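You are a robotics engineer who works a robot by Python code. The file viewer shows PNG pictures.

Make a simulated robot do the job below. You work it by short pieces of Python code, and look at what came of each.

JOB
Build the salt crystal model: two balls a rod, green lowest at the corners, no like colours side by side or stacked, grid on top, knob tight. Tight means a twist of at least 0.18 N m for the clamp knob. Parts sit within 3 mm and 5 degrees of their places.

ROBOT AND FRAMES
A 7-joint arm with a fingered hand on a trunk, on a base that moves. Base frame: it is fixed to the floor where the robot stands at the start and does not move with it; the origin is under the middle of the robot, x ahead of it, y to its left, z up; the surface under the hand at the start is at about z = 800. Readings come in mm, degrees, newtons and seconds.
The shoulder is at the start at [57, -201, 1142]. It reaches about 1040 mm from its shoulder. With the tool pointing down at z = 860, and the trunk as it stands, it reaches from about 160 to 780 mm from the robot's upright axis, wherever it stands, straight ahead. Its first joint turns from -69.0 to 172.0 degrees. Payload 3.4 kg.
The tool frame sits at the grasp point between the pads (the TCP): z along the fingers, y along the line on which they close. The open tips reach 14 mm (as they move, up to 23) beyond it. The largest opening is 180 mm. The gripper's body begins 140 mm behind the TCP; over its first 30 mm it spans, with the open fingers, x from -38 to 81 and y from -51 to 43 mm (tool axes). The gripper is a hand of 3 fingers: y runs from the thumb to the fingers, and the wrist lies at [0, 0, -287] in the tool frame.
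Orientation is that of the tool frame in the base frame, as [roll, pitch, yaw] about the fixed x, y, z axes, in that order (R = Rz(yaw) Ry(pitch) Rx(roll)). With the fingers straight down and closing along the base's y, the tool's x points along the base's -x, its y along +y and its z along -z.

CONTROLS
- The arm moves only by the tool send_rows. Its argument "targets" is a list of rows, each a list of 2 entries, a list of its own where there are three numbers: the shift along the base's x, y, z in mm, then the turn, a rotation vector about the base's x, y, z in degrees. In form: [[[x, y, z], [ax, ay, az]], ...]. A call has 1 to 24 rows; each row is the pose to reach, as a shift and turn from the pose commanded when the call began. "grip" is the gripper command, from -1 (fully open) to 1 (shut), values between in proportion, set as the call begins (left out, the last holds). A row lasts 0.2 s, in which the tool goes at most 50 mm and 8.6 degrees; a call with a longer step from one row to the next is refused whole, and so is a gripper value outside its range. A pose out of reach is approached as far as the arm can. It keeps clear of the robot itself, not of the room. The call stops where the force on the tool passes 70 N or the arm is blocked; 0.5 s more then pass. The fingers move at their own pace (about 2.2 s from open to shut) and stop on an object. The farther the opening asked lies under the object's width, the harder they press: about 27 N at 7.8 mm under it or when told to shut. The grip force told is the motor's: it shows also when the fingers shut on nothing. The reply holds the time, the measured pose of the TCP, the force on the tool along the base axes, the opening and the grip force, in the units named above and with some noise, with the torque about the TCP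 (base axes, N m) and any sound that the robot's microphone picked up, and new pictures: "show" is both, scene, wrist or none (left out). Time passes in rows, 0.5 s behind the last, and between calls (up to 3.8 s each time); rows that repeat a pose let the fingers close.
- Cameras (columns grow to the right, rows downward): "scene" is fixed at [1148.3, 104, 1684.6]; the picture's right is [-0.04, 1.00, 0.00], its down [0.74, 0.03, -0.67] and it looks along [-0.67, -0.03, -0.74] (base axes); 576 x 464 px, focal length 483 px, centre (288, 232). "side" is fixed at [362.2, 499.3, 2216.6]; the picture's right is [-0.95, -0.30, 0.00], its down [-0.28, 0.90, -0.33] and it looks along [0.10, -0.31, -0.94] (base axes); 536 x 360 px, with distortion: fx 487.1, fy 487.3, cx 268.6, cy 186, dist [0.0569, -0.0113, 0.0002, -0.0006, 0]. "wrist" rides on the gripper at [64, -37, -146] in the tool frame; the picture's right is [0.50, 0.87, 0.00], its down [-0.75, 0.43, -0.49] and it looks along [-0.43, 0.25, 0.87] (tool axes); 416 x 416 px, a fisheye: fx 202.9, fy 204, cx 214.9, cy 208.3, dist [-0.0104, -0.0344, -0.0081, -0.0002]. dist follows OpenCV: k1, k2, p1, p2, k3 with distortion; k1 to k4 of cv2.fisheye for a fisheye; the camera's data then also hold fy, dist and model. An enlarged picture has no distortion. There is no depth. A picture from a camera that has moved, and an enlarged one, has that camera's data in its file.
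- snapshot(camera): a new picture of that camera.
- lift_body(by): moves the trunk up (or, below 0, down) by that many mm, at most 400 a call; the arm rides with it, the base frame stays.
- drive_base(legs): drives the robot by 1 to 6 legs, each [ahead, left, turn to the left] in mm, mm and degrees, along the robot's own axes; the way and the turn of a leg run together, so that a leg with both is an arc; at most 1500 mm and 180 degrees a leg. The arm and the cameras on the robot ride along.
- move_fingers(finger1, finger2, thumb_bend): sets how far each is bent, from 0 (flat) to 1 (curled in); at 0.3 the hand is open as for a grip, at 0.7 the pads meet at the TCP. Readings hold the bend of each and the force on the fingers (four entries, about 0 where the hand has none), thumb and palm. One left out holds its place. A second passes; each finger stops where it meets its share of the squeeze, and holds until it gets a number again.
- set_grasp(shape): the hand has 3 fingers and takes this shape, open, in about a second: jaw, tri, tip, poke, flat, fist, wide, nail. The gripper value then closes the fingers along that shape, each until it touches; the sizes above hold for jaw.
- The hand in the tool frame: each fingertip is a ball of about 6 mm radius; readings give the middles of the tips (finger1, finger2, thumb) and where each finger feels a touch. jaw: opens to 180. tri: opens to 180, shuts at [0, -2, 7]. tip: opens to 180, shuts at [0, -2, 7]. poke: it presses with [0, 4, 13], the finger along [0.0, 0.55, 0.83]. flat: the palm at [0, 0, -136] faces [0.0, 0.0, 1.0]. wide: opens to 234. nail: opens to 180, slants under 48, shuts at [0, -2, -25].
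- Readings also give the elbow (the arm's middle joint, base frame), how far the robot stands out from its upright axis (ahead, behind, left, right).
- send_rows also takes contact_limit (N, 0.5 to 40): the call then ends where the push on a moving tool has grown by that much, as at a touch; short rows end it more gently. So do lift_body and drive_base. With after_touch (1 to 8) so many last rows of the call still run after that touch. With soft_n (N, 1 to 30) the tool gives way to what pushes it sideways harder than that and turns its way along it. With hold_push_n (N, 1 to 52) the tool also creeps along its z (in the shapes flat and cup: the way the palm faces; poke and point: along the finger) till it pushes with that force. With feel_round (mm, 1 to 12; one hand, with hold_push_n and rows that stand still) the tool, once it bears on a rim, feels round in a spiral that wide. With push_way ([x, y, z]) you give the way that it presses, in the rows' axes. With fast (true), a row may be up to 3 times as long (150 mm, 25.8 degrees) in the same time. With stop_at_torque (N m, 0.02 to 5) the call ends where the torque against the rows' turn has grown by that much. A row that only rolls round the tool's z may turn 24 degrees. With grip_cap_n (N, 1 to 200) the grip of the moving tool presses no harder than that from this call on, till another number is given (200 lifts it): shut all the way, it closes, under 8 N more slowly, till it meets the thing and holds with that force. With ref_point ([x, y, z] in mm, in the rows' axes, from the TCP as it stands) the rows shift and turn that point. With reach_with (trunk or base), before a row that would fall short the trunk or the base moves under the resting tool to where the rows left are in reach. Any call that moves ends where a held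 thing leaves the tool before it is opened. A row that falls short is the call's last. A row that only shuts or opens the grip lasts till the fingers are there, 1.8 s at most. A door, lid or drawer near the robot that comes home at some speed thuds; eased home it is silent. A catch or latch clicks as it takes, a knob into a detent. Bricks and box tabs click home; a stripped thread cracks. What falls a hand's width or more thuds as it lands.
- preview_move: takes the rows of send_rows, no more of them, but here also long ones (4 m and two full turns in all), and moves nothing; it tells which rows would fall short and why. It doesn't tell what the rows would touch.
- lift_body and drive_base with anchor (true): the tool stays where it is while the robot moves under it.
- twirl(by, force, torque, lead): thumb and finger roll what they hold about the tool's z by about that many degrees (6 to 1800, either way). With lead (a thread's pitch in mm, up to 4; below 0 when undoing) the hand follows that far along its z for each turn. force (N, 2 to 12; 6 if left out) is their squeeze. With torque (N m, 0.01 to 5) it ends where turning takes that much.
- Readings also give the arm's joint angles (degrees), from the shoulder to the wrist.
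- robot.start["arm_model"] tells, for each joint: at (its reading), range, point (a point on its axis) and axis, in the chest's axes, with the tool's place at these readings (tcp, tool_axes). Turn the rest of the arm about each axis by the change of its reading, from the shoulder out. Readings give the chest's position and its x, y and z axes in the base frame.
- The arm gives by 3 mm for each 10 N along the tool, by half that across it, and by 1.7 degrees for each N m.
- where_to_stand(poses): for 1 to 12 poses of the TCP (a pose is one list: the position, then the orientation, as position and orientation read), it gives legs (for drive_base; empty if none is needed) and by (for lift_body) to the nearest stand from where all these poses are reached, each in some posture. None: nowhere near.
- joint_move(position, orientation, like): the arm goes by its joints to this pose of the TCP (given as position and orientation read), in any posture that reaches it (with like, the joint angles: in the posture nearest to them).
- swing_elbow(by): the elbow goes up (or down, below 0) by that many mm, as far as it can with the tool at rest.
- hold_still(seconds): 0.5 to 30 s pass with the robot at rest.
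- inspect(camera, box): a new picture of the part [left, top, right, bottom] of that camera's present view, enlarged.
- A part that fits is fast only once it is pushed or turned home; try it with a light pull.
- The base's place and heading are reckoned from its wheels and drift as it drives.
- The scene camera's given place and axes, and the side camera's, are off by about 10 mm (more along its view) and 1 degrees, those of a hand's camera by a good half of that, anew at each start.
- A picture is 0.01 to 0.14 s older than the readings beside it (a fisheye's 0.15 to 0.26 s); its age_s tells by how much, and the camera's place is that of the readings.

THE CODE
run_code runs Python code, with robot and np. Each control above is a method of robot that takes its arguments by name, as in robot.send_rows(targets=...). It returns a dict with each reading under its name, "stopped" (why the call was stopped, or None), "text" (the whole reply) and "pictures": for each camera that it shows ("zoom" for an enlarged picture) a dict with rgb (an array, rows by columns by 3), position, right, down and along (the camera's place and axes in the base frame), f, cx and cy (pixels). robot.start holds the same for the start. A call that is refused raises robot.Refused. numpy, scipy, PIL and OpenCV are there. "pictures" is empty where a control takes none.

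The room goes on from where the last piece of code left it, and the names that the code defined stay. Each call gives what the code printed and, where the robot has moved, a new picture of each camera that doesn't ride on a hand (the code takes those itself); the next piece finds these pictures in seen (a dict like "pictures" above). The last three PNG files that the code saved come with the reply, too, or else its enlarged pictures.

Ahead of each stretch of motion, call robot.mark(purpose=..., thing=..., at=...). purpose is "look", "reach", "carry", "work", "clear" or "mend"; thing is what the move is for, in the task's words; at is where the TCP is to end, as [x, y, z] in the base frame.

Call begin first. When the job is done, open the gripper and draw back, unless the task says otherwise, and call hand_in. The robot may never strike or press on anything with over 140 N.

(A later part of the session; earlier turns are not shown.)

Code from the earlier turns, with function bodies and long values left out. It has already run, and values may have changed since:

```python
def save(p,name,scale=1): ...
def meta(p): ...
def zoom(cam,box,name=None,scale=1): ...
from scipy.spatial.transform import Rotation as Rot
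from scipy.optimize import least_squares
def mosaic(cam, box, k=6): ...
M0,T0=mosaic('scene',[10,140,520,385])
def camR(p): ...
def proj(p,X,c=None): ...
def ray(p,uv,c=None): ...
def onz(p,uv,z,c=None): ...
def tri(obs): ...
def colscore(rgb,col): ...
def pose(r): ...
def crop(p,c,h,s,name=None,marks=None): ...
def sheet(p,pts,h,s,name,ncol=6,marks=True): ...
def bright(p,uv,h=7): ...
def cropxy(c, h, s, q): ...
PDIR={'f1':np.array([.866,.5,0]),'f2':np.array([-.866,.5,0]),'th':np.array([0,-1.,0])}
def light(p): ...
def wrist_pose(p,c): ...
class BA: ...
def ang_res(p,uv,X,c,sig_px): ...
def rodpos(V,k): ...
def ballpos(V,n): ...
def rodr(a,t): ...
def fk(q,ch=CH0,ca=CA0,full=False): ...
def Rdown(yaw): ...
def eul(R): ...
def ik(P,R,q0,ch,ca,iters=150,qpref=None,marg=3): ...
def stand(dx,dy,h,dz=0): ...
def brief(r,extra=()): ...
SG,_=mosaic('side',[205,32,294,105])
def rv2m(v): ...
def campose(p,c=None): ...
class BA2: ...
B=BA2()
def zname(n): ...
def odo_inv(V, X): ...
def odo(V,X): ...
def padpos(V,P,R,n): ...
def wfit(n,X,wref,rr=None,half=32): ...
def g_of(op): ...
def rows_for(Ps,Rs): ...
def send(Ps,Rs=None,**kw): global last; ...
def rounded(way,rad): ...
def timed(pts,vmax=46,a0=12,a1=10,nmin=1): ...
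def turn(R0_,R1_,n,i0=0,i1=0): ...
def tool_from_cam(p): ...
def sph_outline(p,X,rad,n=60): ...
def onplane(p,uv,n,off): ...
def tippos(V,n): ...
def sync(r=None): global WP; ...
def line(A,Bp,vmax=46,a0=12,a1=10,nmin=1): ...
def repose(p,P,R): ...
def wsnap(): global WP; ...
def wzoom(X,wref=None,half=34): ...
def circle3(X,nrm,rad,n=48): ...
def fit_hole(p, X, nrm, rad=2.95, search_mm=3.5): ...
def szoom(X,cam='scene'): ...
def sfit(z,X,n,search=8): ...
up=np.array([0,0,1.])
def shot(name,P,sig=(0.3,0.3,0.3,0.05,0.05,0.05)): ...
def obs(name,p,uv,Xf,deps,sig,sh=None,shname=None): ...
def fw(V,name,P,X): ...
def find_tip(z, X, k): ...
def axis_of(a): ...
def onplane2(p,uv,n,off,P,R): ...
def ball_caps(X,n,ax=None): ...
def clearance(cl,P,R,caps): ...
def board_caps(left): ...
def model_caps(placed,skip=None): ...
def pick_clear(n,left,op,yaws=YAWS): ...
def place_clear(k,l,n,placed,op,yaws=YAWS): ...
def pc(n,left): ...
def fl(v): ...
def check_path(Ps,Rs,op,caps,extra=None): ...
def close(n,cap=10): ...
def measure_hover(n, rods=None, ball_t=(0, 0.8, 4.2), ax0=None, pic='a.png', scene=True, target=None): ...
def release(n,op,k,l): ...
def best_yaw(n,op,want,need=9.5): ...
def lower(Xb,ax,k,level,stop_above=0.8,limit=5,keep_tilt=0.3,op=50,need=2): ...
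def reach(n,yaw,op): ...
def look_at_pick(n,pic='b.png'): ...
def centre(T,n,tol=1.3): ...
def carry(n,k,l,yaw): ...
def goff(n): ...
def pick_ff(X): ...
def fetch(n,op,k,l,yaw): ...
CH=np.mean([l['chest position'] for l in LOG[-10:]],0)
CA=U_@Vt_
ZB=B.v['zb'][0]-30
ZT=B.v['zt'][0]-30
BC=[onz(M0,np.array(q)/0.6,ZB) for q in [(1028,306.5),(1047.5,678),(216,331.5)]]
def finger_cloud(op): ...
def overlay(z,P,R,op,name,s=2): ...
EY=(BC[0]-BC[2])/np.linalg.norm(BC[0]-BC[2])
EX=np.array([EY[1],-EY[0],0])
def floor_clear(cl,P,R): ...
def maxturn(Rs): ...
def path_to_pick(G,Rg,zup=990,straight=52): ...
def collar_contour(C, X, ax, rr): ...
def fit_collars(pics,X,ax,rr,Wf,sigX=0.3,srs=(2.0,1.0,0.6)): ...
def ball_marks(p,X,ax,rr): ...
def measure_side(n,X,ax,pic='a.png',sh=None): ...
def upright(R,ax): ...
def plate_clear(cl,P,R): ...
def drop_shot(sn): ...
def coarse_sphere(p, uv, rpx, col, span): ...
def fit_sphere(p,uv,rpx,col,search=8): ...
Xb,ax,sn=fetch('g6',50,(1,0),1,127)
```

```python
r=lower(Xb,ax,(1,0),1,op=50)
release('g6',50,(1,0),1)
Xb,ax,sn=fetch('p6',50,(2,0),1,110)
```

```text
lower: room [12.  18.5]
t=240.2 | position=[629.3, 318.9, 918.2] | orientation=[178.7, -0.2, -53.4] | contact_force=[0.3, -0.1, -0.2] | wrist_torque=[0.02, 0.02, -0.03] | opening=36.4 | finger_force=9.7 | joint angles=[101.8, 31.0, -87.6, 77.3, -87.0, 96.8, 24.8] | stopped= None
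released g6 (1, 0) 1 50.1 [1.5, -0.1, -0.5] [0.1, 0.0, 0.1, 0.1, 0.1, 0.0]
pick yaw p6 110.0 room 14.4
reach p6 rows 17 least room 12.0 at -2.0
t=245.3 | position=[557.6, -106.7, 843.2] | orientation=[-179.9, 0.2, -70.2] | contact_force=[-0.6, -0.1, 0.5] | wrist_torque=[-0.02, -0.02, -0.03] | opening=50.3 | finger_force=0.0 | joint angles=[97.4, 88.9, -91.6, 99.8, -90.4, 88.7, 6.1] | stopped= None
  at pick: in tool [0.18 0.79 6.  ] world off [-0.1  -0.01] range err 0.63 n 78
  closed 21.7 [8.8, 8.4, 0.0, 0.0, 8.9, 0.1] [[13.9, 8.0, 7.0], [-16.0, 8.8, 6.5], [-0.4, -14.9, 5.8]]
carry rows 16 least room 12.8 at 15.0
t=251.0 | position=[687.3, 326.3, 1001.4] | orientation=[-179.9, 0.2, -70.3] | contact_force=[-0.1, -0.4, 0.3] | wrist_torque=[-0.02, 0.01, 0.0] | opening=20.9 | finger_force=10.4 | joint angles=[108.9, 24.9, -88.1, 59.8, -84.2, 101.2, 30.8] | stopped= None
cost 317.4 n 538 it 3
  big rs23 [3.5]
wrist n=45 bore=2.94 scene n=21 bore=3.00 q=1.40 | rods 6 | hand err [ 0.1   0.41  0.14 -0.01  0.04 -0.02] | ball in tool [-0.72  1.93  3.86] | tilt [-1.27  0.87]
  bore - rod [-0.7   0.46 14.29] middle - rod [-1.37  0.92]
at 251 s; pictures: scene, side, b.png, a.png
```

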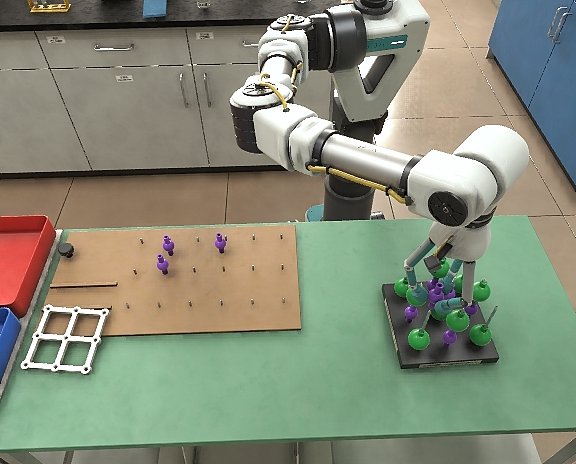

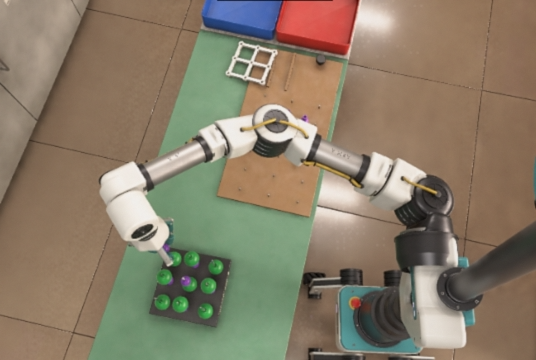

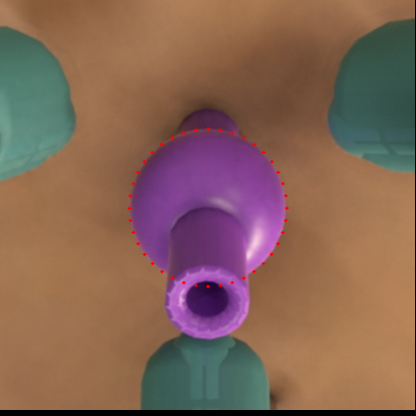

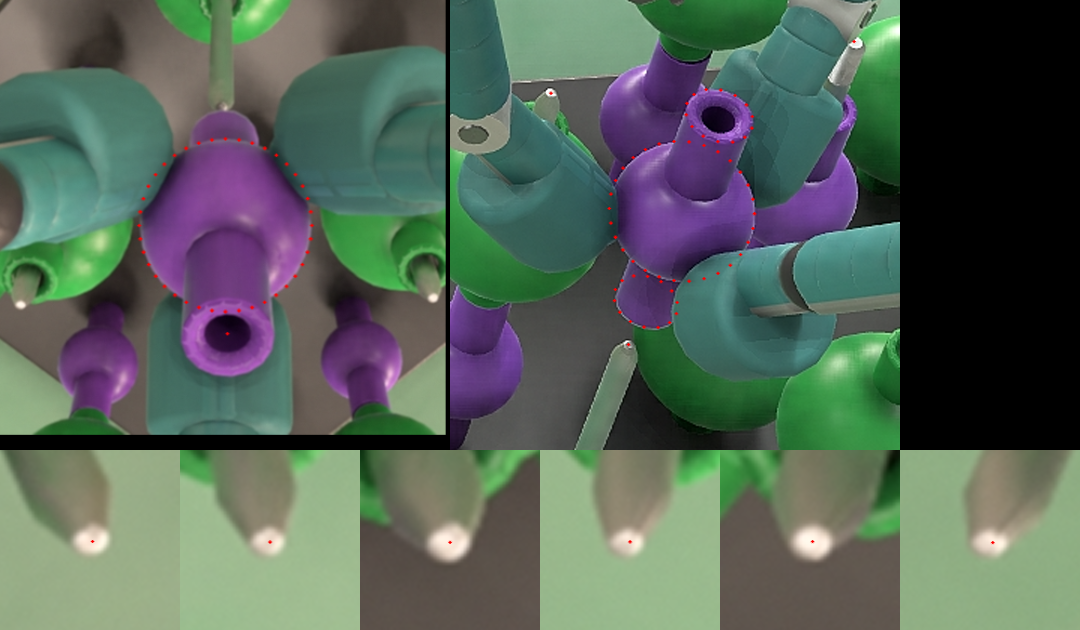

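```python
r=lower(Xb,ax,(2,0),1,op=38)
release('p6',38,(2,0),1)
Xb,ax,sn=fetch('p2',38,(2,2),1,80)
```

```text
lower: room [ 9.9 10.9]
t=254.8 | position=[689.6, 324.6, 915.3] | orientation=[179.2, 1.0, -70.3] | contact_force=[0.7, -0.2, 1.3] | wrist_torque=[0.0, -0.04, -0.01] | opening=20.9 | finger_force=9.6 | joint angles=[102.0, 26.7, -89.4, 62.7, -86.4, 94.7, 31.5] | stopped= None
released p6 (2, 0) 1 38.0 [-0.4, -0.1, 0.4] [0.1, 0.1, 0.1, 0.0, 0.0, 0.1]
pick yaw p2 80.0 room 18.2
reach p2 rows 19 least room 9.9 at -2.0
t=260.4 | position=[507.1, -206.4, 843.0] | orientation=[-179.9, -0.1, -99.7] | contact_force=[-0.7, 0.5, 0.4] | wrist_torque=[0.0, 0.01, -0.03] | opening=38.4 | finger_force=0.1 | joint angles=[104.5, 102.1, -96.5, 99.3, -91.9, 90.8, 22.0] | stopped= None
  at pick: in tool [-0.28  0.67  6.  ] world off [0.11 0.46] range err -0.76 n 81
  closed 22.7 [8.6, 8.5, 0.0, 0.1, 8.3, 0.0] [[14.4, 7.8, 7.3], [-15.3, 7.7, 6.9], [-0.1, -15.6, 5.6]]
carry rows 20 least room 12.8 at 19.0
t=267.0 | position=[675.6, 443.7, 1001.3] | orientation=[-179.9, -0.1, -99.7] | contact_force=[0.2, 0.3, -1.5] | wrist_torque=[0.0, 0.0, 0.04] | opening=23.2 | finger_force=10.2 | joint angles=[109.0, 8.0, -89.0, 44.2, -83.9, 100.2, 61.6] | stopped= None
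cost 329.8 n 553 it 3
  big rs23 [3.6]
wrist n=51 bore=3.00 scene n=49 used bore=2.99 q=1.33 | rods 3 | hand err [ 0.09  0.73  0.13  0.01 -0.    0.04] | ball in tool [-0.13  1.04  3.15] | tilt [-1.24 -0.02]
  bore - rod [ 0.47  1.21 15.01] middle - rod [-0.18  1.2 ]
at 267 s; pictures: scene, side, b.png, a.png
```

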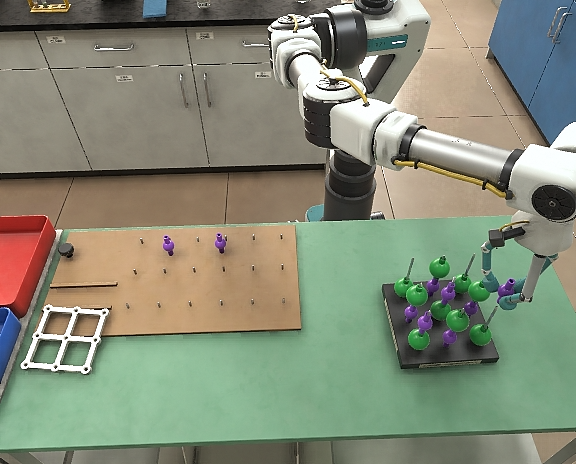

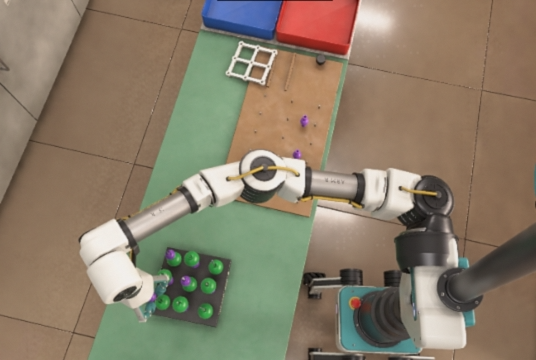

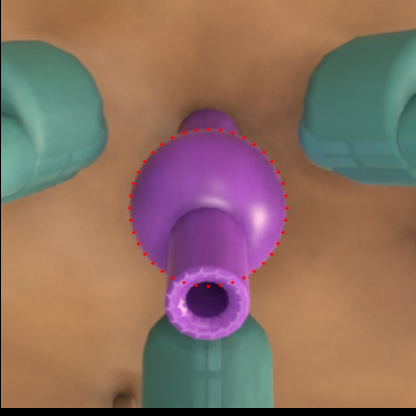

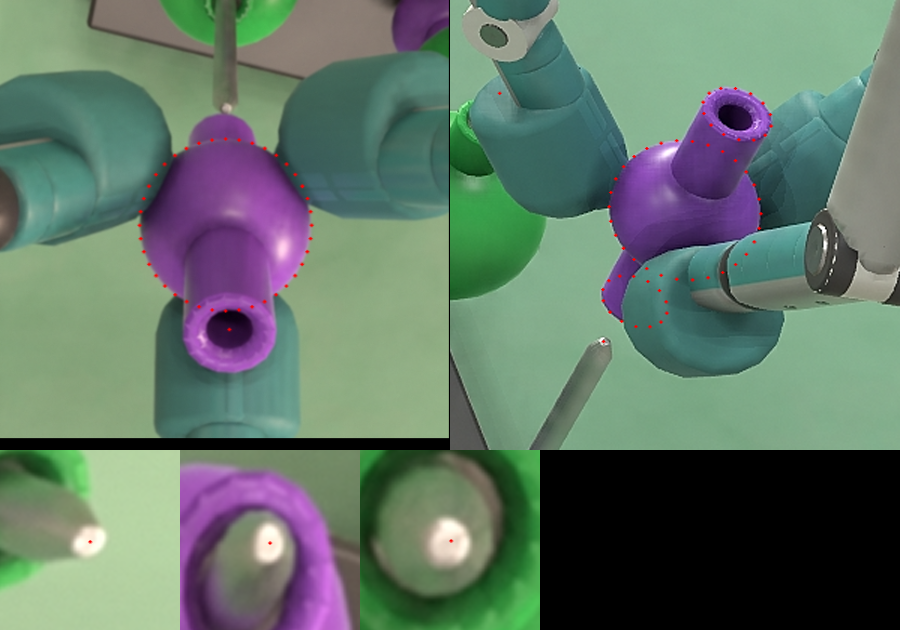

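```python
r=lower(Xb,ax,(2,2),1,op=38)
release('p2',38,(2,2),1)
Xb,ax,sn=fetch('p3',38,(0,2),1,50)
```

```text
lower: room [ 9.8 10.7]
t=270.8 | position=[675.8, 442.8, 915.4] | orientation=[178.8, -0.2, -99.9] | contact_force=[0.0, 1.0, 3.2] | wrist_torque=[0.01, 0.02, 0.0] | opening=23.1 | finger_force=9.8 | joint angles=[102.3, 9.7, -90.6, 47.6, -85.7, 94.4, 62.9] | stopped= None
released p2 (2, 2) 1 36.6 [0.2, -0.2, 0.0] [0.0, 0.0, 0.1, 0.0, 0.1, 0.0]
pick yaw p3 54.0 room 10.2
reach p3 rows 20 least room 9.8 at -2.0
t=277.3 | position=[444.9, -87.4, 844.2] | orientation=[-180.0, -0.1, -125.8] | contact_force=[1.3, -0.6, 0.0] | wrist_torque=[0.01, -0.02, -0.04] | opening=37.5 | finger_force=0.1 | joint angles=[102.7, 101.7, -95.5, 120.9, -91.5, 90.6, 70.0] | stopped= None
  at pick: in tool [-0.41  1.36  6.  ] world off [-0.18  0.89] range err -0.96 n 81
  closed 22.9 [9.1, 8.9, 0.0, 0.1, 9.1, 0.0] [[13.8, 7.7, 8.1], [-14.9, 9.7, 6.5], [-0.3, -15.2, 6.0]]
carry rows 17 least room 11.0 at -2.0
t=282.7 | position=[555.6, 432.7, 999.4] | orientation=[-179.9, -0.1, -130.0] | contact_force=[-0.1, -0.6, 0.0] | wrist_torque=[0.03, 0.04, 0.01] | opening=22.2 | finger_force=9.8 | joint angles=[111.0, 17.1, -88.9, 75.1, -78.8, 98.5, 113.8] | stopped= None
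cost 340.3 n 570 it 3
wrist n=50 bore=2.99 scene n=43 used bore=2.99 q=1.28 | rods 4 | hand err [ 0.04  0.07  0.45 -0.03  0.01  0.02] | ball in tool [-1.04  1.39  5.03] | tilt [-0.5   1.53]
  bore - rod [ 0.58  0.68 13.45] middle - rod [0.32 1.48]
at 283 s; pictures: scene, side, b.png, a.png
```

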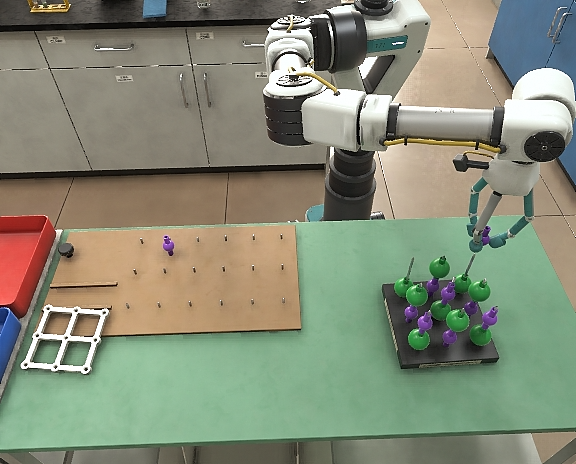

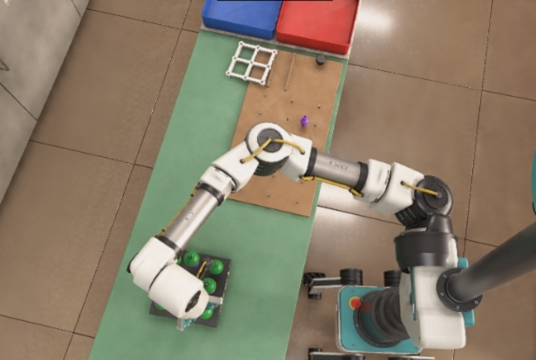

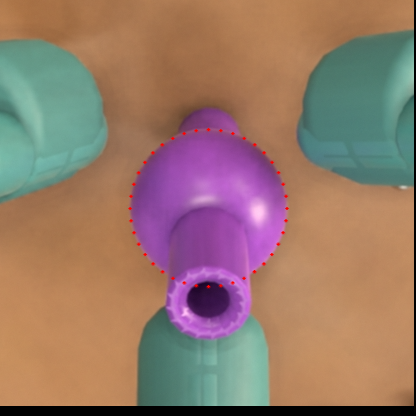

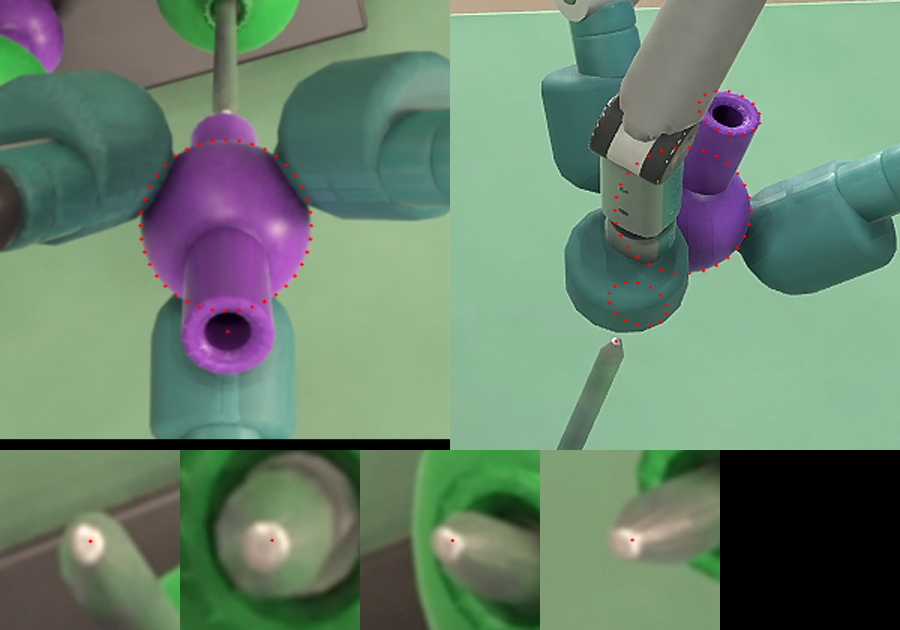

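```python
r=lower(Xb,ax,(0,2),1,op=38)
release('p3',38,(0,2),1)
Xb,ax,sn=fetch('p1',38,(0,0),1,20)
```

```text
lower: room [ 9.4 10.8]
t=286.9 | position=[556.3, 430.4, 916.3] | orientation=[179.0, 0.4, -130.0] | contact_force=[-0.1, 0.0, 0.5] | wrist_torque=[0.01, 0.02, 0.01] | opening=22.7 | finger_force=10.4 | joint angles=[104.2, 19.4, -91.3, 79.5, -83.1, 91.5, 115.1] | stopped= None
released p3 (0, 2) 1 36.4 [-0.1, -0.2, 0.5] [0.0, 0.0, 0.1, 0.0, 0.0, 0.0]
pick yaw p1 10.0 room 10.3
reach p1 rows 21 least room 9.4 at -2.0
t=292.7 | position=[453.2, -206.8, 843.9] | orientation=[-180.0, 0.0, -170.1] | contact_force=[0.8, 0.0, -0.5] | wrist_torque=[0.01, -0.02, -0.04] | opening=36.7 | finger_force=0.1 | joint angles=[109.2, 110.1, -99.5, 107.7, -93.7, 93.0, 92.8] | stopped= None
  at pick: in tool [0.46 1.28 6.  ] world off [-0.36  0.53] range err -0.82 n 70
  closed 22.7 [9.3, 8.4, 0.1, 0.1, 9.2, 0.1] [[13.5, 9.0, 7.5], [-14.4, 9.1, 7.7], [-0.1, -14.3, 5.5]]
carry rows 17 least room 11.1 at -2.0
t=298.1 | position=[568.1, 311.5, 1001.2] | orientation=[-179.9, -0.1, -160.4] | contact_force=[0.3, -0.2, -0.8] | wrist_torque=[0.0, 0.03, -0.01] | opening=21.8 | finger_force=10.2 | joint angles=[111.1, 34.1, -88.1, 87.8, -79.0, 100.2, 140.2] | stopped= None
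cost 374.6 n 591 it 3
wrist n=49 bore=2.98 scene n=51 used bore=3.00 q=1.51 | rods 6 | hand err [ 0.89 -0.67  0.22 -0.   -0.01 -0.1 ] | ball in tool [-0.7   2.08  3.2 ] | tilt [-0.47  1.75]
  bore - rod [ 1.61 -0.11 15.19] middle - rod [1.36 0.81]
at 298 s; pictures: scene, side, b.png, a.png
```

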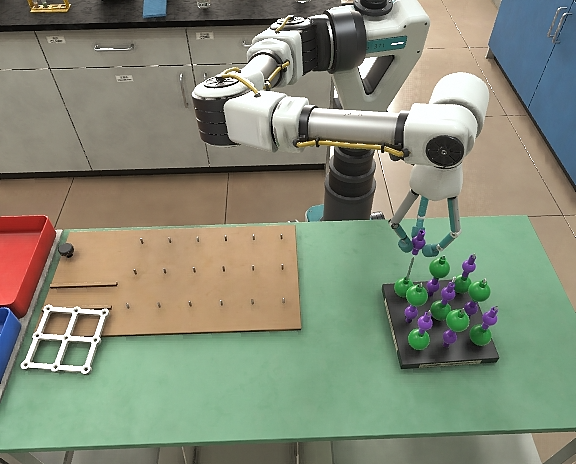

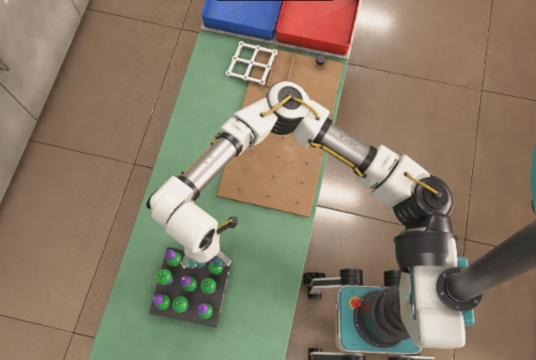

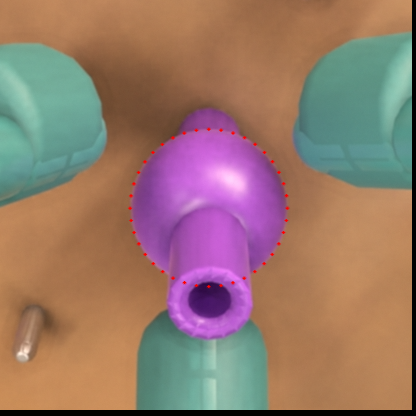

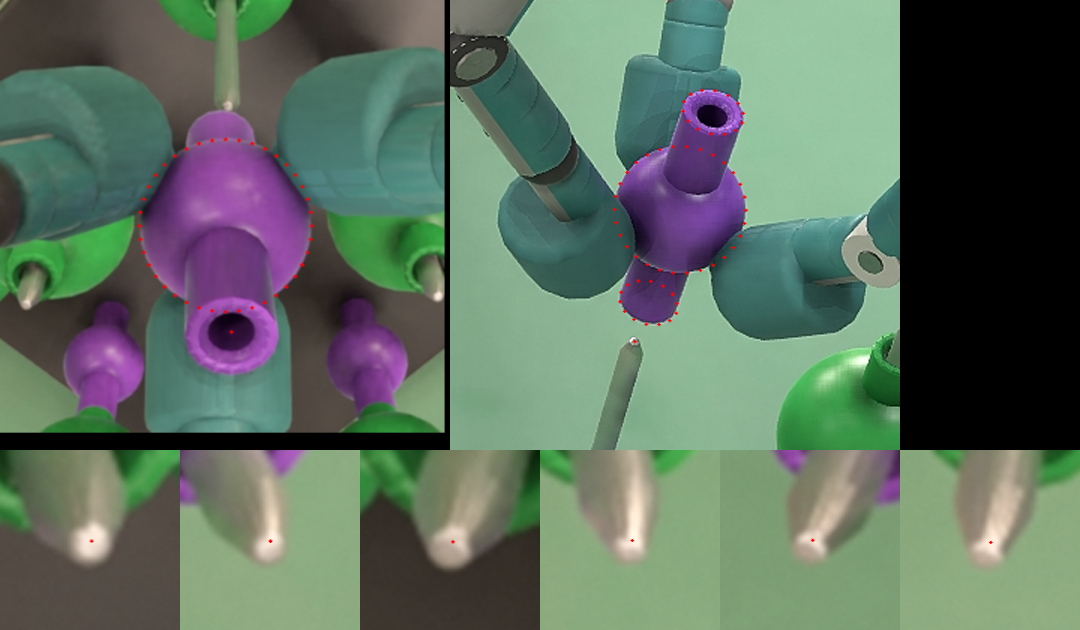

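```python
r=lower(Xb,ax,(0,0),1,op=38)
# grid hubs: index (i near->far along x, j right->left along y)
GP={(0,0):((138,607),(1076,117)),(0,1):((238,613),(1040,204)),(0,2):((342,621),(1002,295)),
    (1,0):((98,703),(976,92)),(1,1):((202,711),(938,179)),(1,2):((308,718),(901,268)),
    (2,0):((57,807),(877,68)),(2,1):((164,816),(839,154)),(2,2):((273,824),(799,243))}
GH={}
for k,(a,b) in GP.items():
    X,e=tri([(M0,np.array(a)/0.6),(SG,np.array(b)-[658,0])]); GH[k]=X; print(k,X.round(1),np.round(e,1))
sheet(M0,[np.array(a)/0.6 for a,b in GP.values()],45,4,'a.png',3)
sheet(SG,[np.array(b)-[658,0] for a,b in GP.values()],30,6,'b.png',3)
```

```text
lower: room [10.2 11.2]
t=302.2 | position=[567.0, 311.2, 915.4] | orientation=[178.5, 0.4, -160.0] | contact_force=[0.8, -0.4, 2.0] | wrist_torque=[-0.02, 0.03, 0.02] | opening=22.1 | finger_force=9.8 | joint angles=[103.7, 36.6, -90.1, 92.3, -84.2, 92.3, 140.8] | stopped= None
(0, 0) [ 617.7 -429.2  824.1] [0.3 0.3]
(0, 1) [ 620.5 -369.4  824.3] [0.3 0.3]
(0, 2) [ 623.8 -308.4  823.4] [0.2 0.2]
(1, 0) [ 677.1 -432.5  818.3] [0.5 0.5]
(1, 1) [ 680.4 -372.5  817.8] [0.5 0.5]
(1, 2) [ 682.8 -312.4  817. ] [0.1 0.1]
(2, 0) [ 736.6 -435.2  812. ] [0.3 0.3]
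(2, 1) [ 739.8 -375.9  810.6] [0.3 0.3]
(2, 2) [ 743.  -315.2  810.6] [0.6 0.6]
at 302 s; pictures: scene, side, a.png, b.png
```

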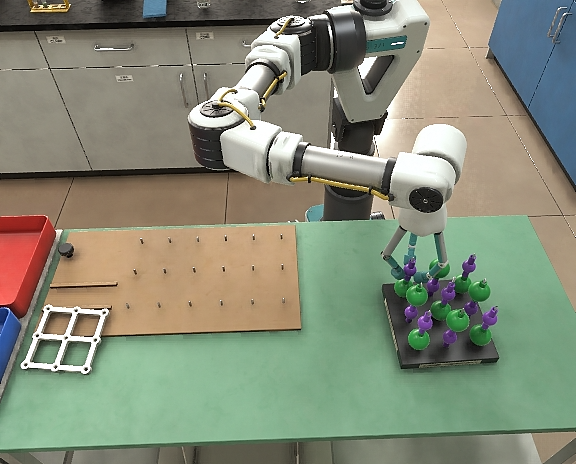

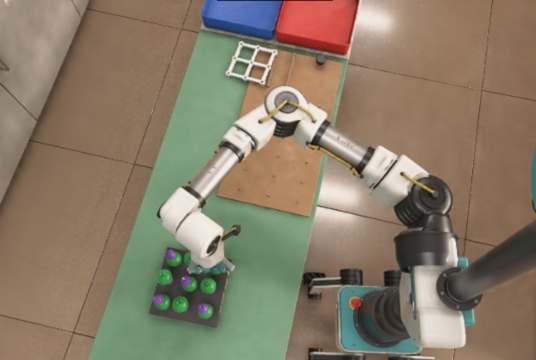

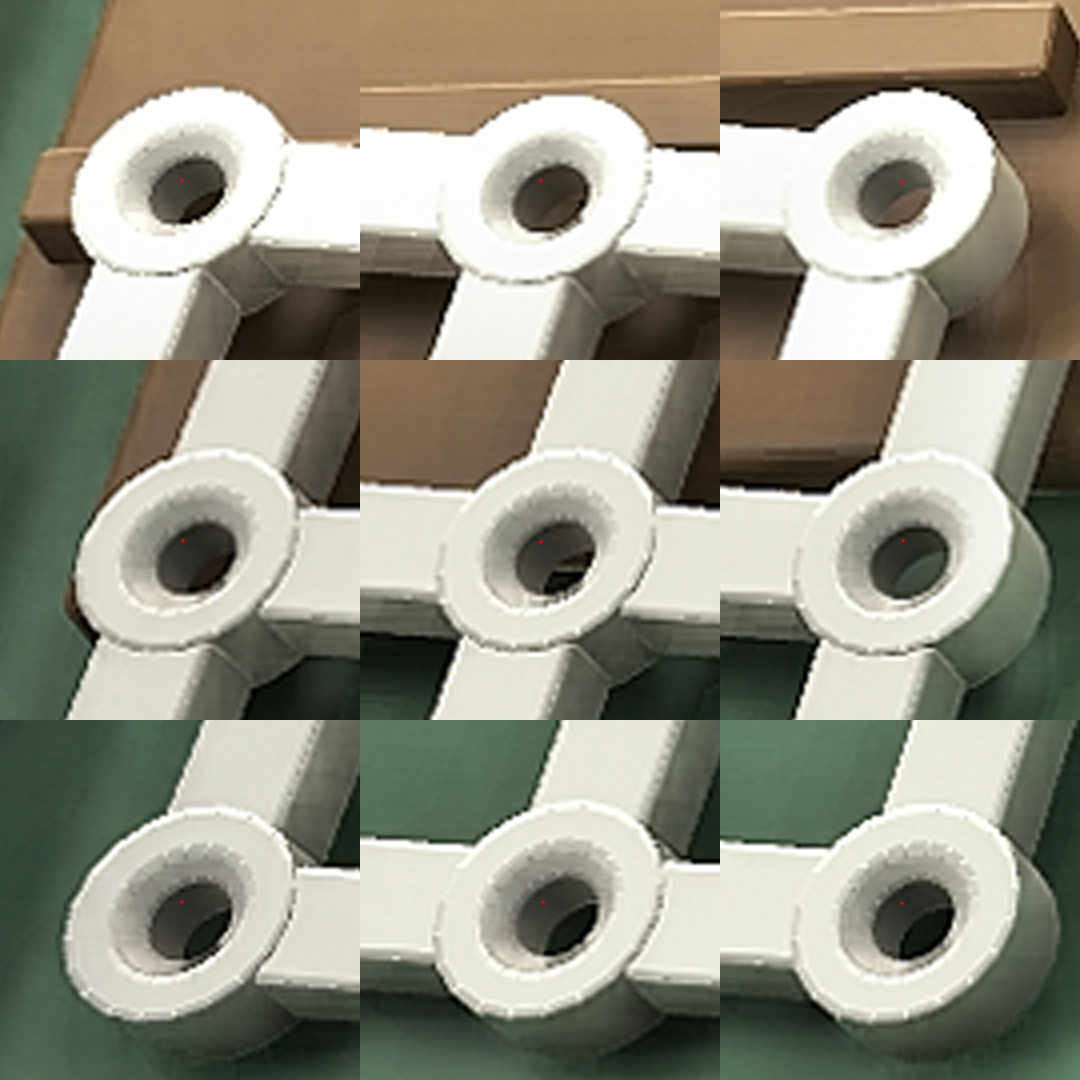

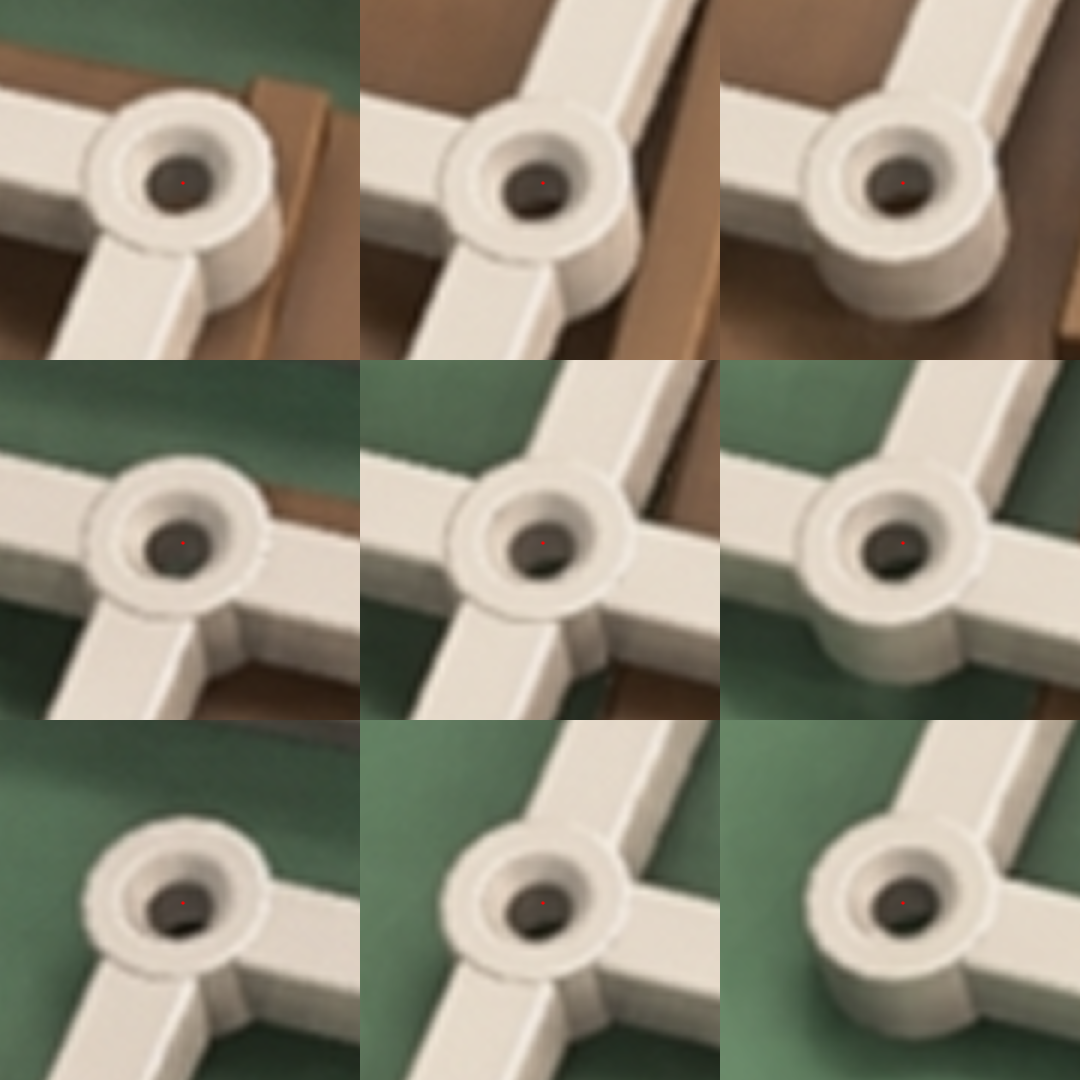

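```python
def gpt(Pg,Rg,k,z=0): return Pg+Rg@np.array([(k[0]-1)*60.,(k[1]-1)*60.,z])
A=np.array([[(k[0]-1)*60.,(k[1]-1)*60.,0] for k in GH]); Y=np.array(list(GH.values())); Pg=Y.mean(0); Rg=Rot.align_vectors(Y-Pg,A)[0].as_matrix()
def fit_grid(pics,Pg,Rg,vis=None,dep=-2.0,search=2.5,prior=None):
    data=[]
    for p in pics:
        for k in GH:
            X=gpt(Pg,Rg,k,dep); uv=proj(p,X)
            if uv.min()<25 or (uv>np.array(p['rgb'].shape[1::-1])-25).any() or (vis and not vis(p,X)): continue
            h=fit_hole(p,X,Rg[:,2],3.0,search); ppm=p['f']/np.linalg.norm(X-campose(p)[1])
            if h[2]>0.15 and abs(h[1]-3.05)<0.45: data.append((p,k,h[0],ppm,h[1]))
    def res(x):
        R=rv2m(np.radians(x[3:]))@Rg; return np.concatenate([(proj(p,gpt(Pg+x[:3],R,k,dep))-uv)/ppm/0.15 for p,k,uv,ppm,_ in data]+[x/5])
    s=least_squares(res,np.zeros(6),loss='soft_l1'); sd=np.sqrt(np.diag(np.linalg.inv(s.jac.T@s.jac)))
    print('holes',len(data),'rms mm',(np.sqrt((s.fun[:-6]**2).mean())*0.15).round(2),'bore',np.mean([d[4] for d in data]).round(2),'sd',sd.round(2))
    return Pg+s.x[:3],rv2m(np.radians(s.x[3:]))@Rg
Pg,Rg=fit_grid([M0,SG],Pg,Rg); print(Pg,np.round(eul(Rg),2))
def grid_marks(p,Pg,Rg,hr=8,hh=12,bw=4,bt=-1,bb=-11):
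    L=[circle3(gpt(Pg,Rg,k),Rg[:,2],hr,20) for k in GH]+[circle3(gpt(Pg,Rg,k,-hh),Rg[:,2],hr,20) for k in GH]
    for a in (-60,0,60):
        for s in [-45,-35,-25,-15,15,25,35,45]:
            for w in (-bw,bw):
                for z in (bt,bb): L.append([Pg+Rg@[a+w,s,z],Pg+Rg@[s,a+w,z]])
    return proj(p,np.vstack(L))
crop(M0,proj(M0,gpt(Pg,Rg,(1.5,1.55))),170,3.4,'a.png',marks=grid_marks(M0,Pg,Rg))
zz=zoom('scene',[0,205,230,390],'b.png',1.8); zz['cam']='scene'
zy=zoom('side',[190,0,370,120],'c.png',2); zy['cam']='side'
```

```text
holes 18 rms mm 0.04 bore 3.23 sd [0.04 0.06 0.09 0.07 0.08 0.04]
[ 680.86240833 -372.33305953  817.72670174] [-0.79  6.39 -3.  ]
at 302 s; pictures: a.png, b.png, c.png
```

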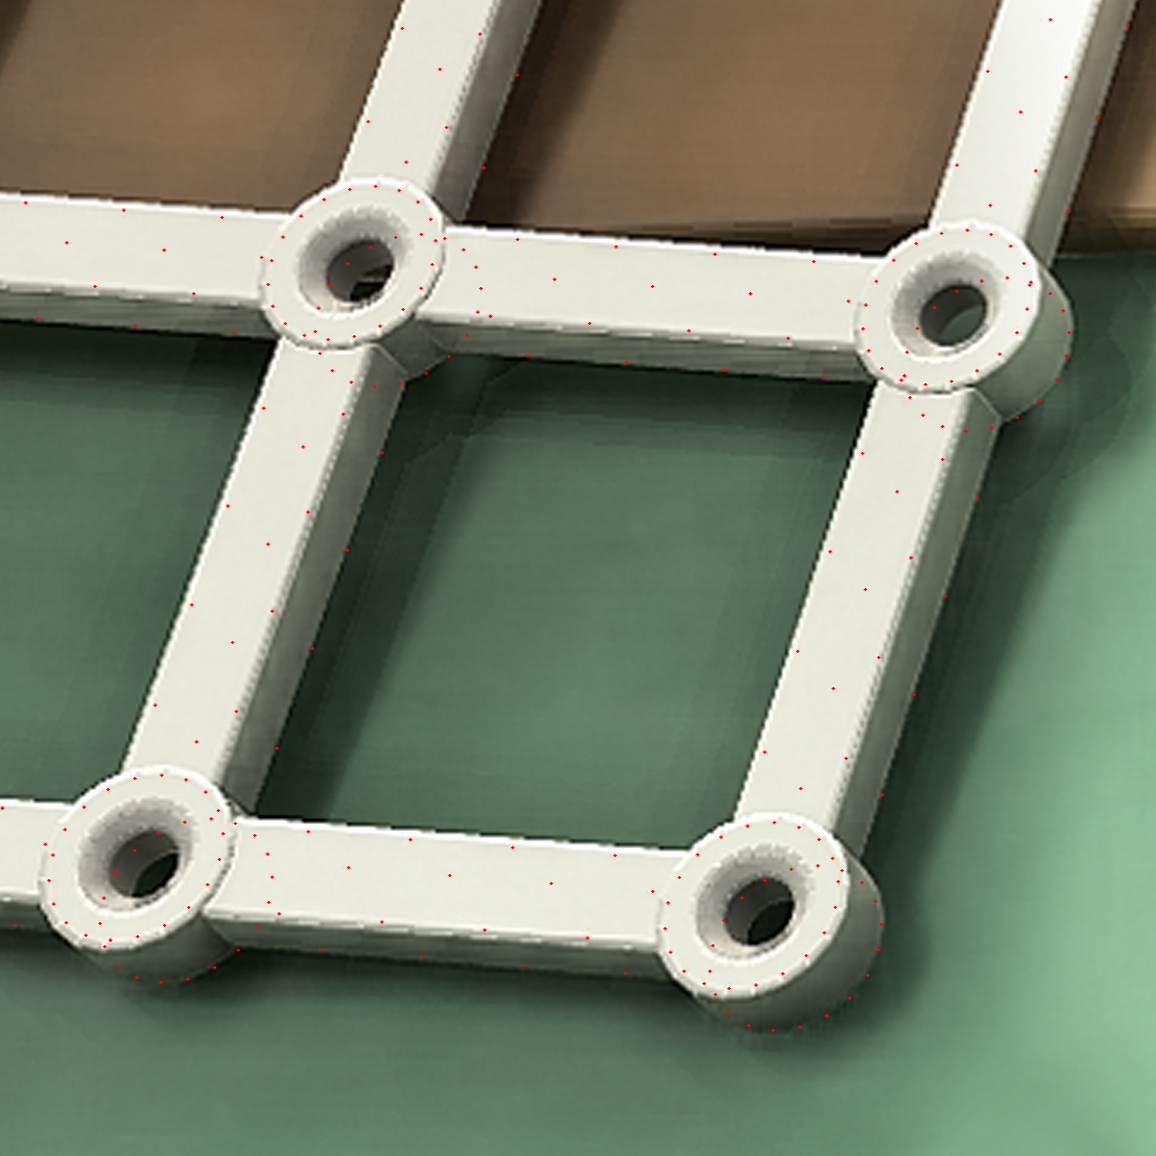

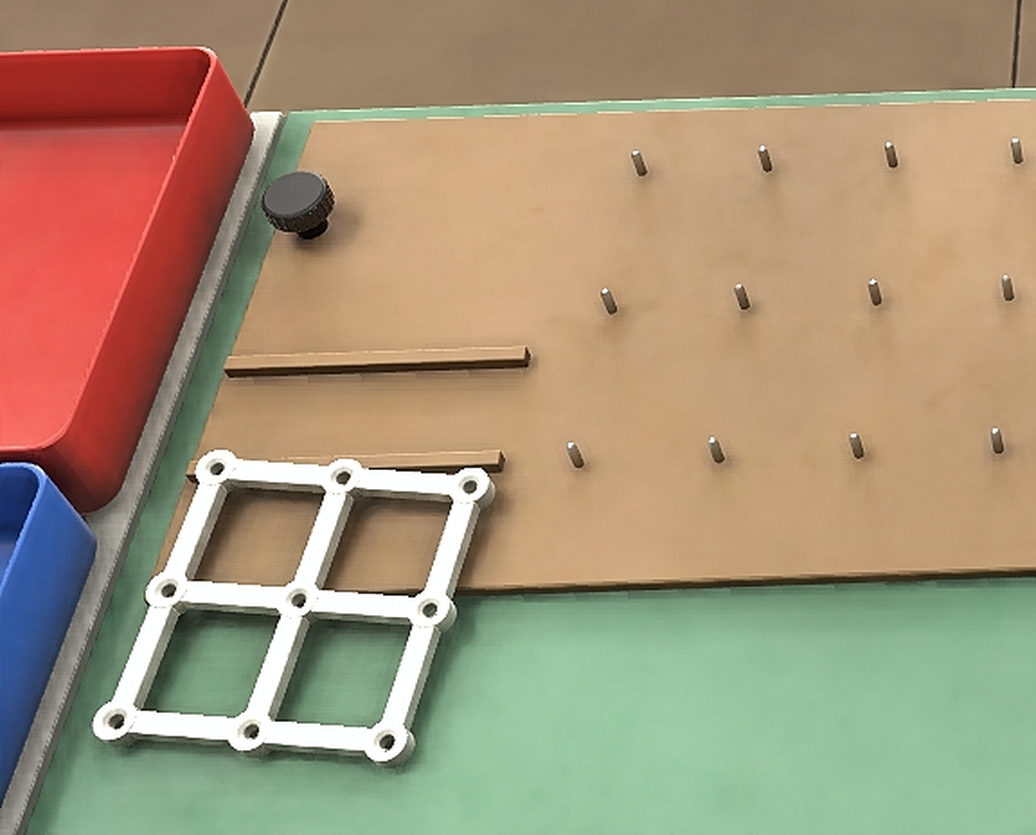

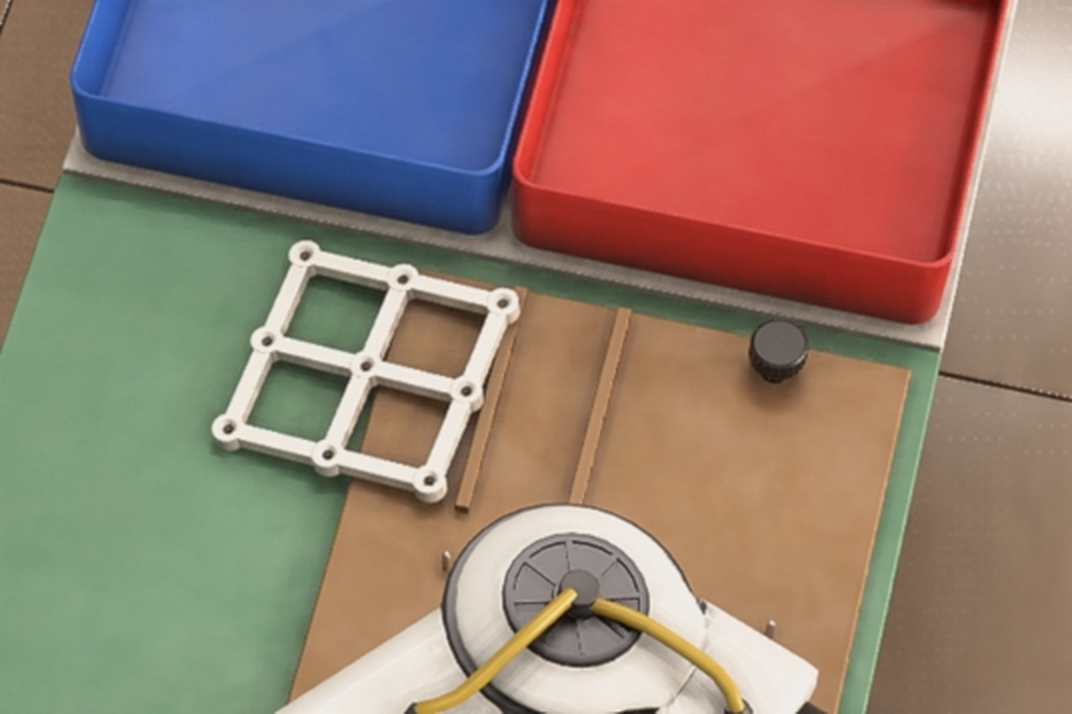

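```python
for nm,a,b in [('blue rim',(38,466),(497,168)),('red rim near',(213,50),(947,260)),('red rim far',(55,440),(520,178)),('shelf',(283,113),(938,345)),('rail end',(502,453),(462,508)),('rail start',(190,466),(520,288)),('board corner',(314,124),(910,371))]:
    X,e=tri([(zz,np.array(a)/1.8),(zy,np.array(b)/2)]); print(nm,X.round(1),np.round(e,1))
Pg,Rg=fit_grid([M0,SG],Pg+Rg[:,2]*0.8,Rg,dep=-2.8); print(Pg)
crop(M0,proj(M0,gpt(Pg,Rg,(1.5,1.55))),170,3.4,'a.png',marks=grid_marks(M0,Pg,Rg,8.5,12,4.5,-1,-11))
def grid_dist(W,Pg,Rg):
    L=(W-Pg)@Rg; d=np.full(len(L),1e3)
    for a in (-60,0,60):
        for u,v in ((0,1),(1,0)):
            q=np.c_[abs(L[:,u]-a)-4.5,abs(L[:,v])-60,abs(L[:,2]+6)-5]; d=np.minimum(d,np.linalg.norm(np.maximum(q,0),axis=1)+np.minimum(q.max(1),0))
        for b in (-60,0,60):
            q=np.c_[np.hypot(L[:,0]-a,L[:,1]-b)-8.5,abs(L[:,2]+6)-6]; d=np.minimum(d,np.linalg.norm(np.maximum(q,0),axis=1)+np.minimum(q.max(1),0))
    return d
def per_finger(op,P,R,fn):
    cl=finger_cloud(op)[:-6]; n=len(cl)//3; d=fn(P+cl[:,:3]@R.T)-cl[:,3]; return np.array([d[i*n:(i+1)*n].min() for i in range(3)])
def floor_dist(W):
    a=(W-BC[0])@EX; b=(W-BC[0])@EY; dx=np.maximum(np.maximum(-a,a-286),0); dy=np.maximum(np.maximum(b-0.5,-548-b),0); dz=W[:,2]-ZB
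    return np.minimum(np.where((dx>0)|(dy>0),np.sqrt(dx**2+dy**2+np.maximum(dz,0)**2),dz),W[:,2]-ZT)
ZB=B.v['zb'][0]-30; ZT=B.v['zt'][0]-30; print(ZB,ZT)
from scipy.optimize import brentq
dg=np.array([-1,1,0])/np.sqrt(2)
for frac in [1.0,0.75,0.5]:
    nrm=up*(1-frac)+Rg[:,2]*frac; nrm/=np.linalg.norm(nrm); Rt_=Rot.align_vectors([nrm],[up])[0].as_matrix(); yaw=np.degrees(np.arctan2((Rg@dg)[1],(Rg@dg)[0]))-30; R=Rt_@Rdown(yaw)
    for d in [14.5,15.3,16]:
        P=Pg+Rg@(dg*d)+nrm*3
        P[2]+=1.0-min(per_finger(o,P,R,floor_dist).min() for o in (150,176))
        touch=[brentq(lambda o:per_finger(o,P,R,lambda W:grid_dist(W,Pg,Rg))[i],140,180) for i in range(3)]
        depth=[-((P+R@(PDIR[n]*(touch[i]/2+6)+[0,0,7])-Pg)@Rg[:,2]) for i,n in enumerate(PDIR)]
        q,e=ik(P,R,[99,75,-96,40,-87,87,-20],CH,CA)
        print(frac,d,P.round(1),round(yaw,1),'touch',np.round(touch,1),'depth',np.round(depth,1),'floor',per_finger(176,P,R,floor_dist).round(1),q.round(0),round(e,1))
```

```text
blue rim [ 639.7 -489.2  858.1] [0.4 0.4]
red rim near [ 385.7 -502.8  859.1] [1.1 1.1]
red rim far [ 625.7 -487.3  857.6] [0.2 0.2]
shelf [ 377.9 -489.4  800.9] [0.9 0.9]
rail end [ 602.5 -301.4  816.8] [0.3 0.3]
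rail start [ 612.5 -446.6  816.4] [0.1 0.1]
board corner [ 388.9 -466.6  804.3] [0.1 0.1]
holes 18 rms mm 0.04 bore 3.23 sd [0.04 0.06 0.09 0.07 0.08 0.04]
[ 680.95134425 -372.3267629   818.52010402]
807.6170940078177 799.4561007779315
1.0 14.5 [ 671.6 -361.5  824.1] 101.9 touch [155.7 157.9 155.9] depth [2.5 2.5 2.5] floor [7.3 9.7 1. ] [ 95.  64. -98.  17. -85.  92. -44.] 0.0
1.0 15.3 [ 671.1 -360.9  824.1] 101.9 touch [156.9 156.3 157.1] depth [2.5 2.5 2.5] floor [7.3 9.7 1. ] [ 95.  64. -98.  17. -85.  92. -44.] 0.0
1.0 16 [ 670.6 -360.4  824.1] 101.9 touch [157.9 154.9 158.1] depth [2.6 2.6 2.6] floor [7.2 9.7 1. ] [ 95.  65. -98.  18. -85.  92. -44.] 0.0
0.75 14.5 [ 671.5 -361.5  821.5] 101.9 touch [155.8 158.4 155.2] depth [5.9 6.5 2.7] floor [3.7 5.5 1. ] [ 95.  67. -97.  22. -85.  90. -42.] 0.2
0.75 15.3 [ 671.  -360.9  821.5] 101.9 touch [157.  156.8 156.3] depth [6.  6.5 2.7] floor [3.7 5.5 1. ] [ 95.  67. -97.  23. -85.  90. -42.] 0.1
0.75 16 [ 670.5 -360.4  821.5] 101.9 touch [158.  155.4 157.3] depth [6.  6.6 2.8] floor [3.7 5.5 1. ] [ 95.  68. -97.  23. -85.  90. -41.] 0.1
0.5 14.5 [ 671.5 -361.5  820.1] 101.9 touch [155.9 158.8 154.8] depth [8.2 9.3 1.8] floor [1.4 2.5 2.2] [ 95.  70. -97.  26. -84.  88. -40.] 0.0
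0.5 15.3 [ 670.9 -360.9  820.1] 101.9 touch [157.1 157.2 156. ] depth [8.2 9.4 1.8] floor [1.3 2.5 2.2] [ 95.  70. -97.  27. -84.  88. -40.] 0.0
0.5 16 [ 670.5 -360.4  820.1] 101.9 touch [158.1 155.8 157. ] depth [8.3 9.4 1.8] floor [1.3 2.5 2.2] [ 95.  70. -97.  27. -84.  88. -40.] 0.0
at 302 s; pictures: a.png
```

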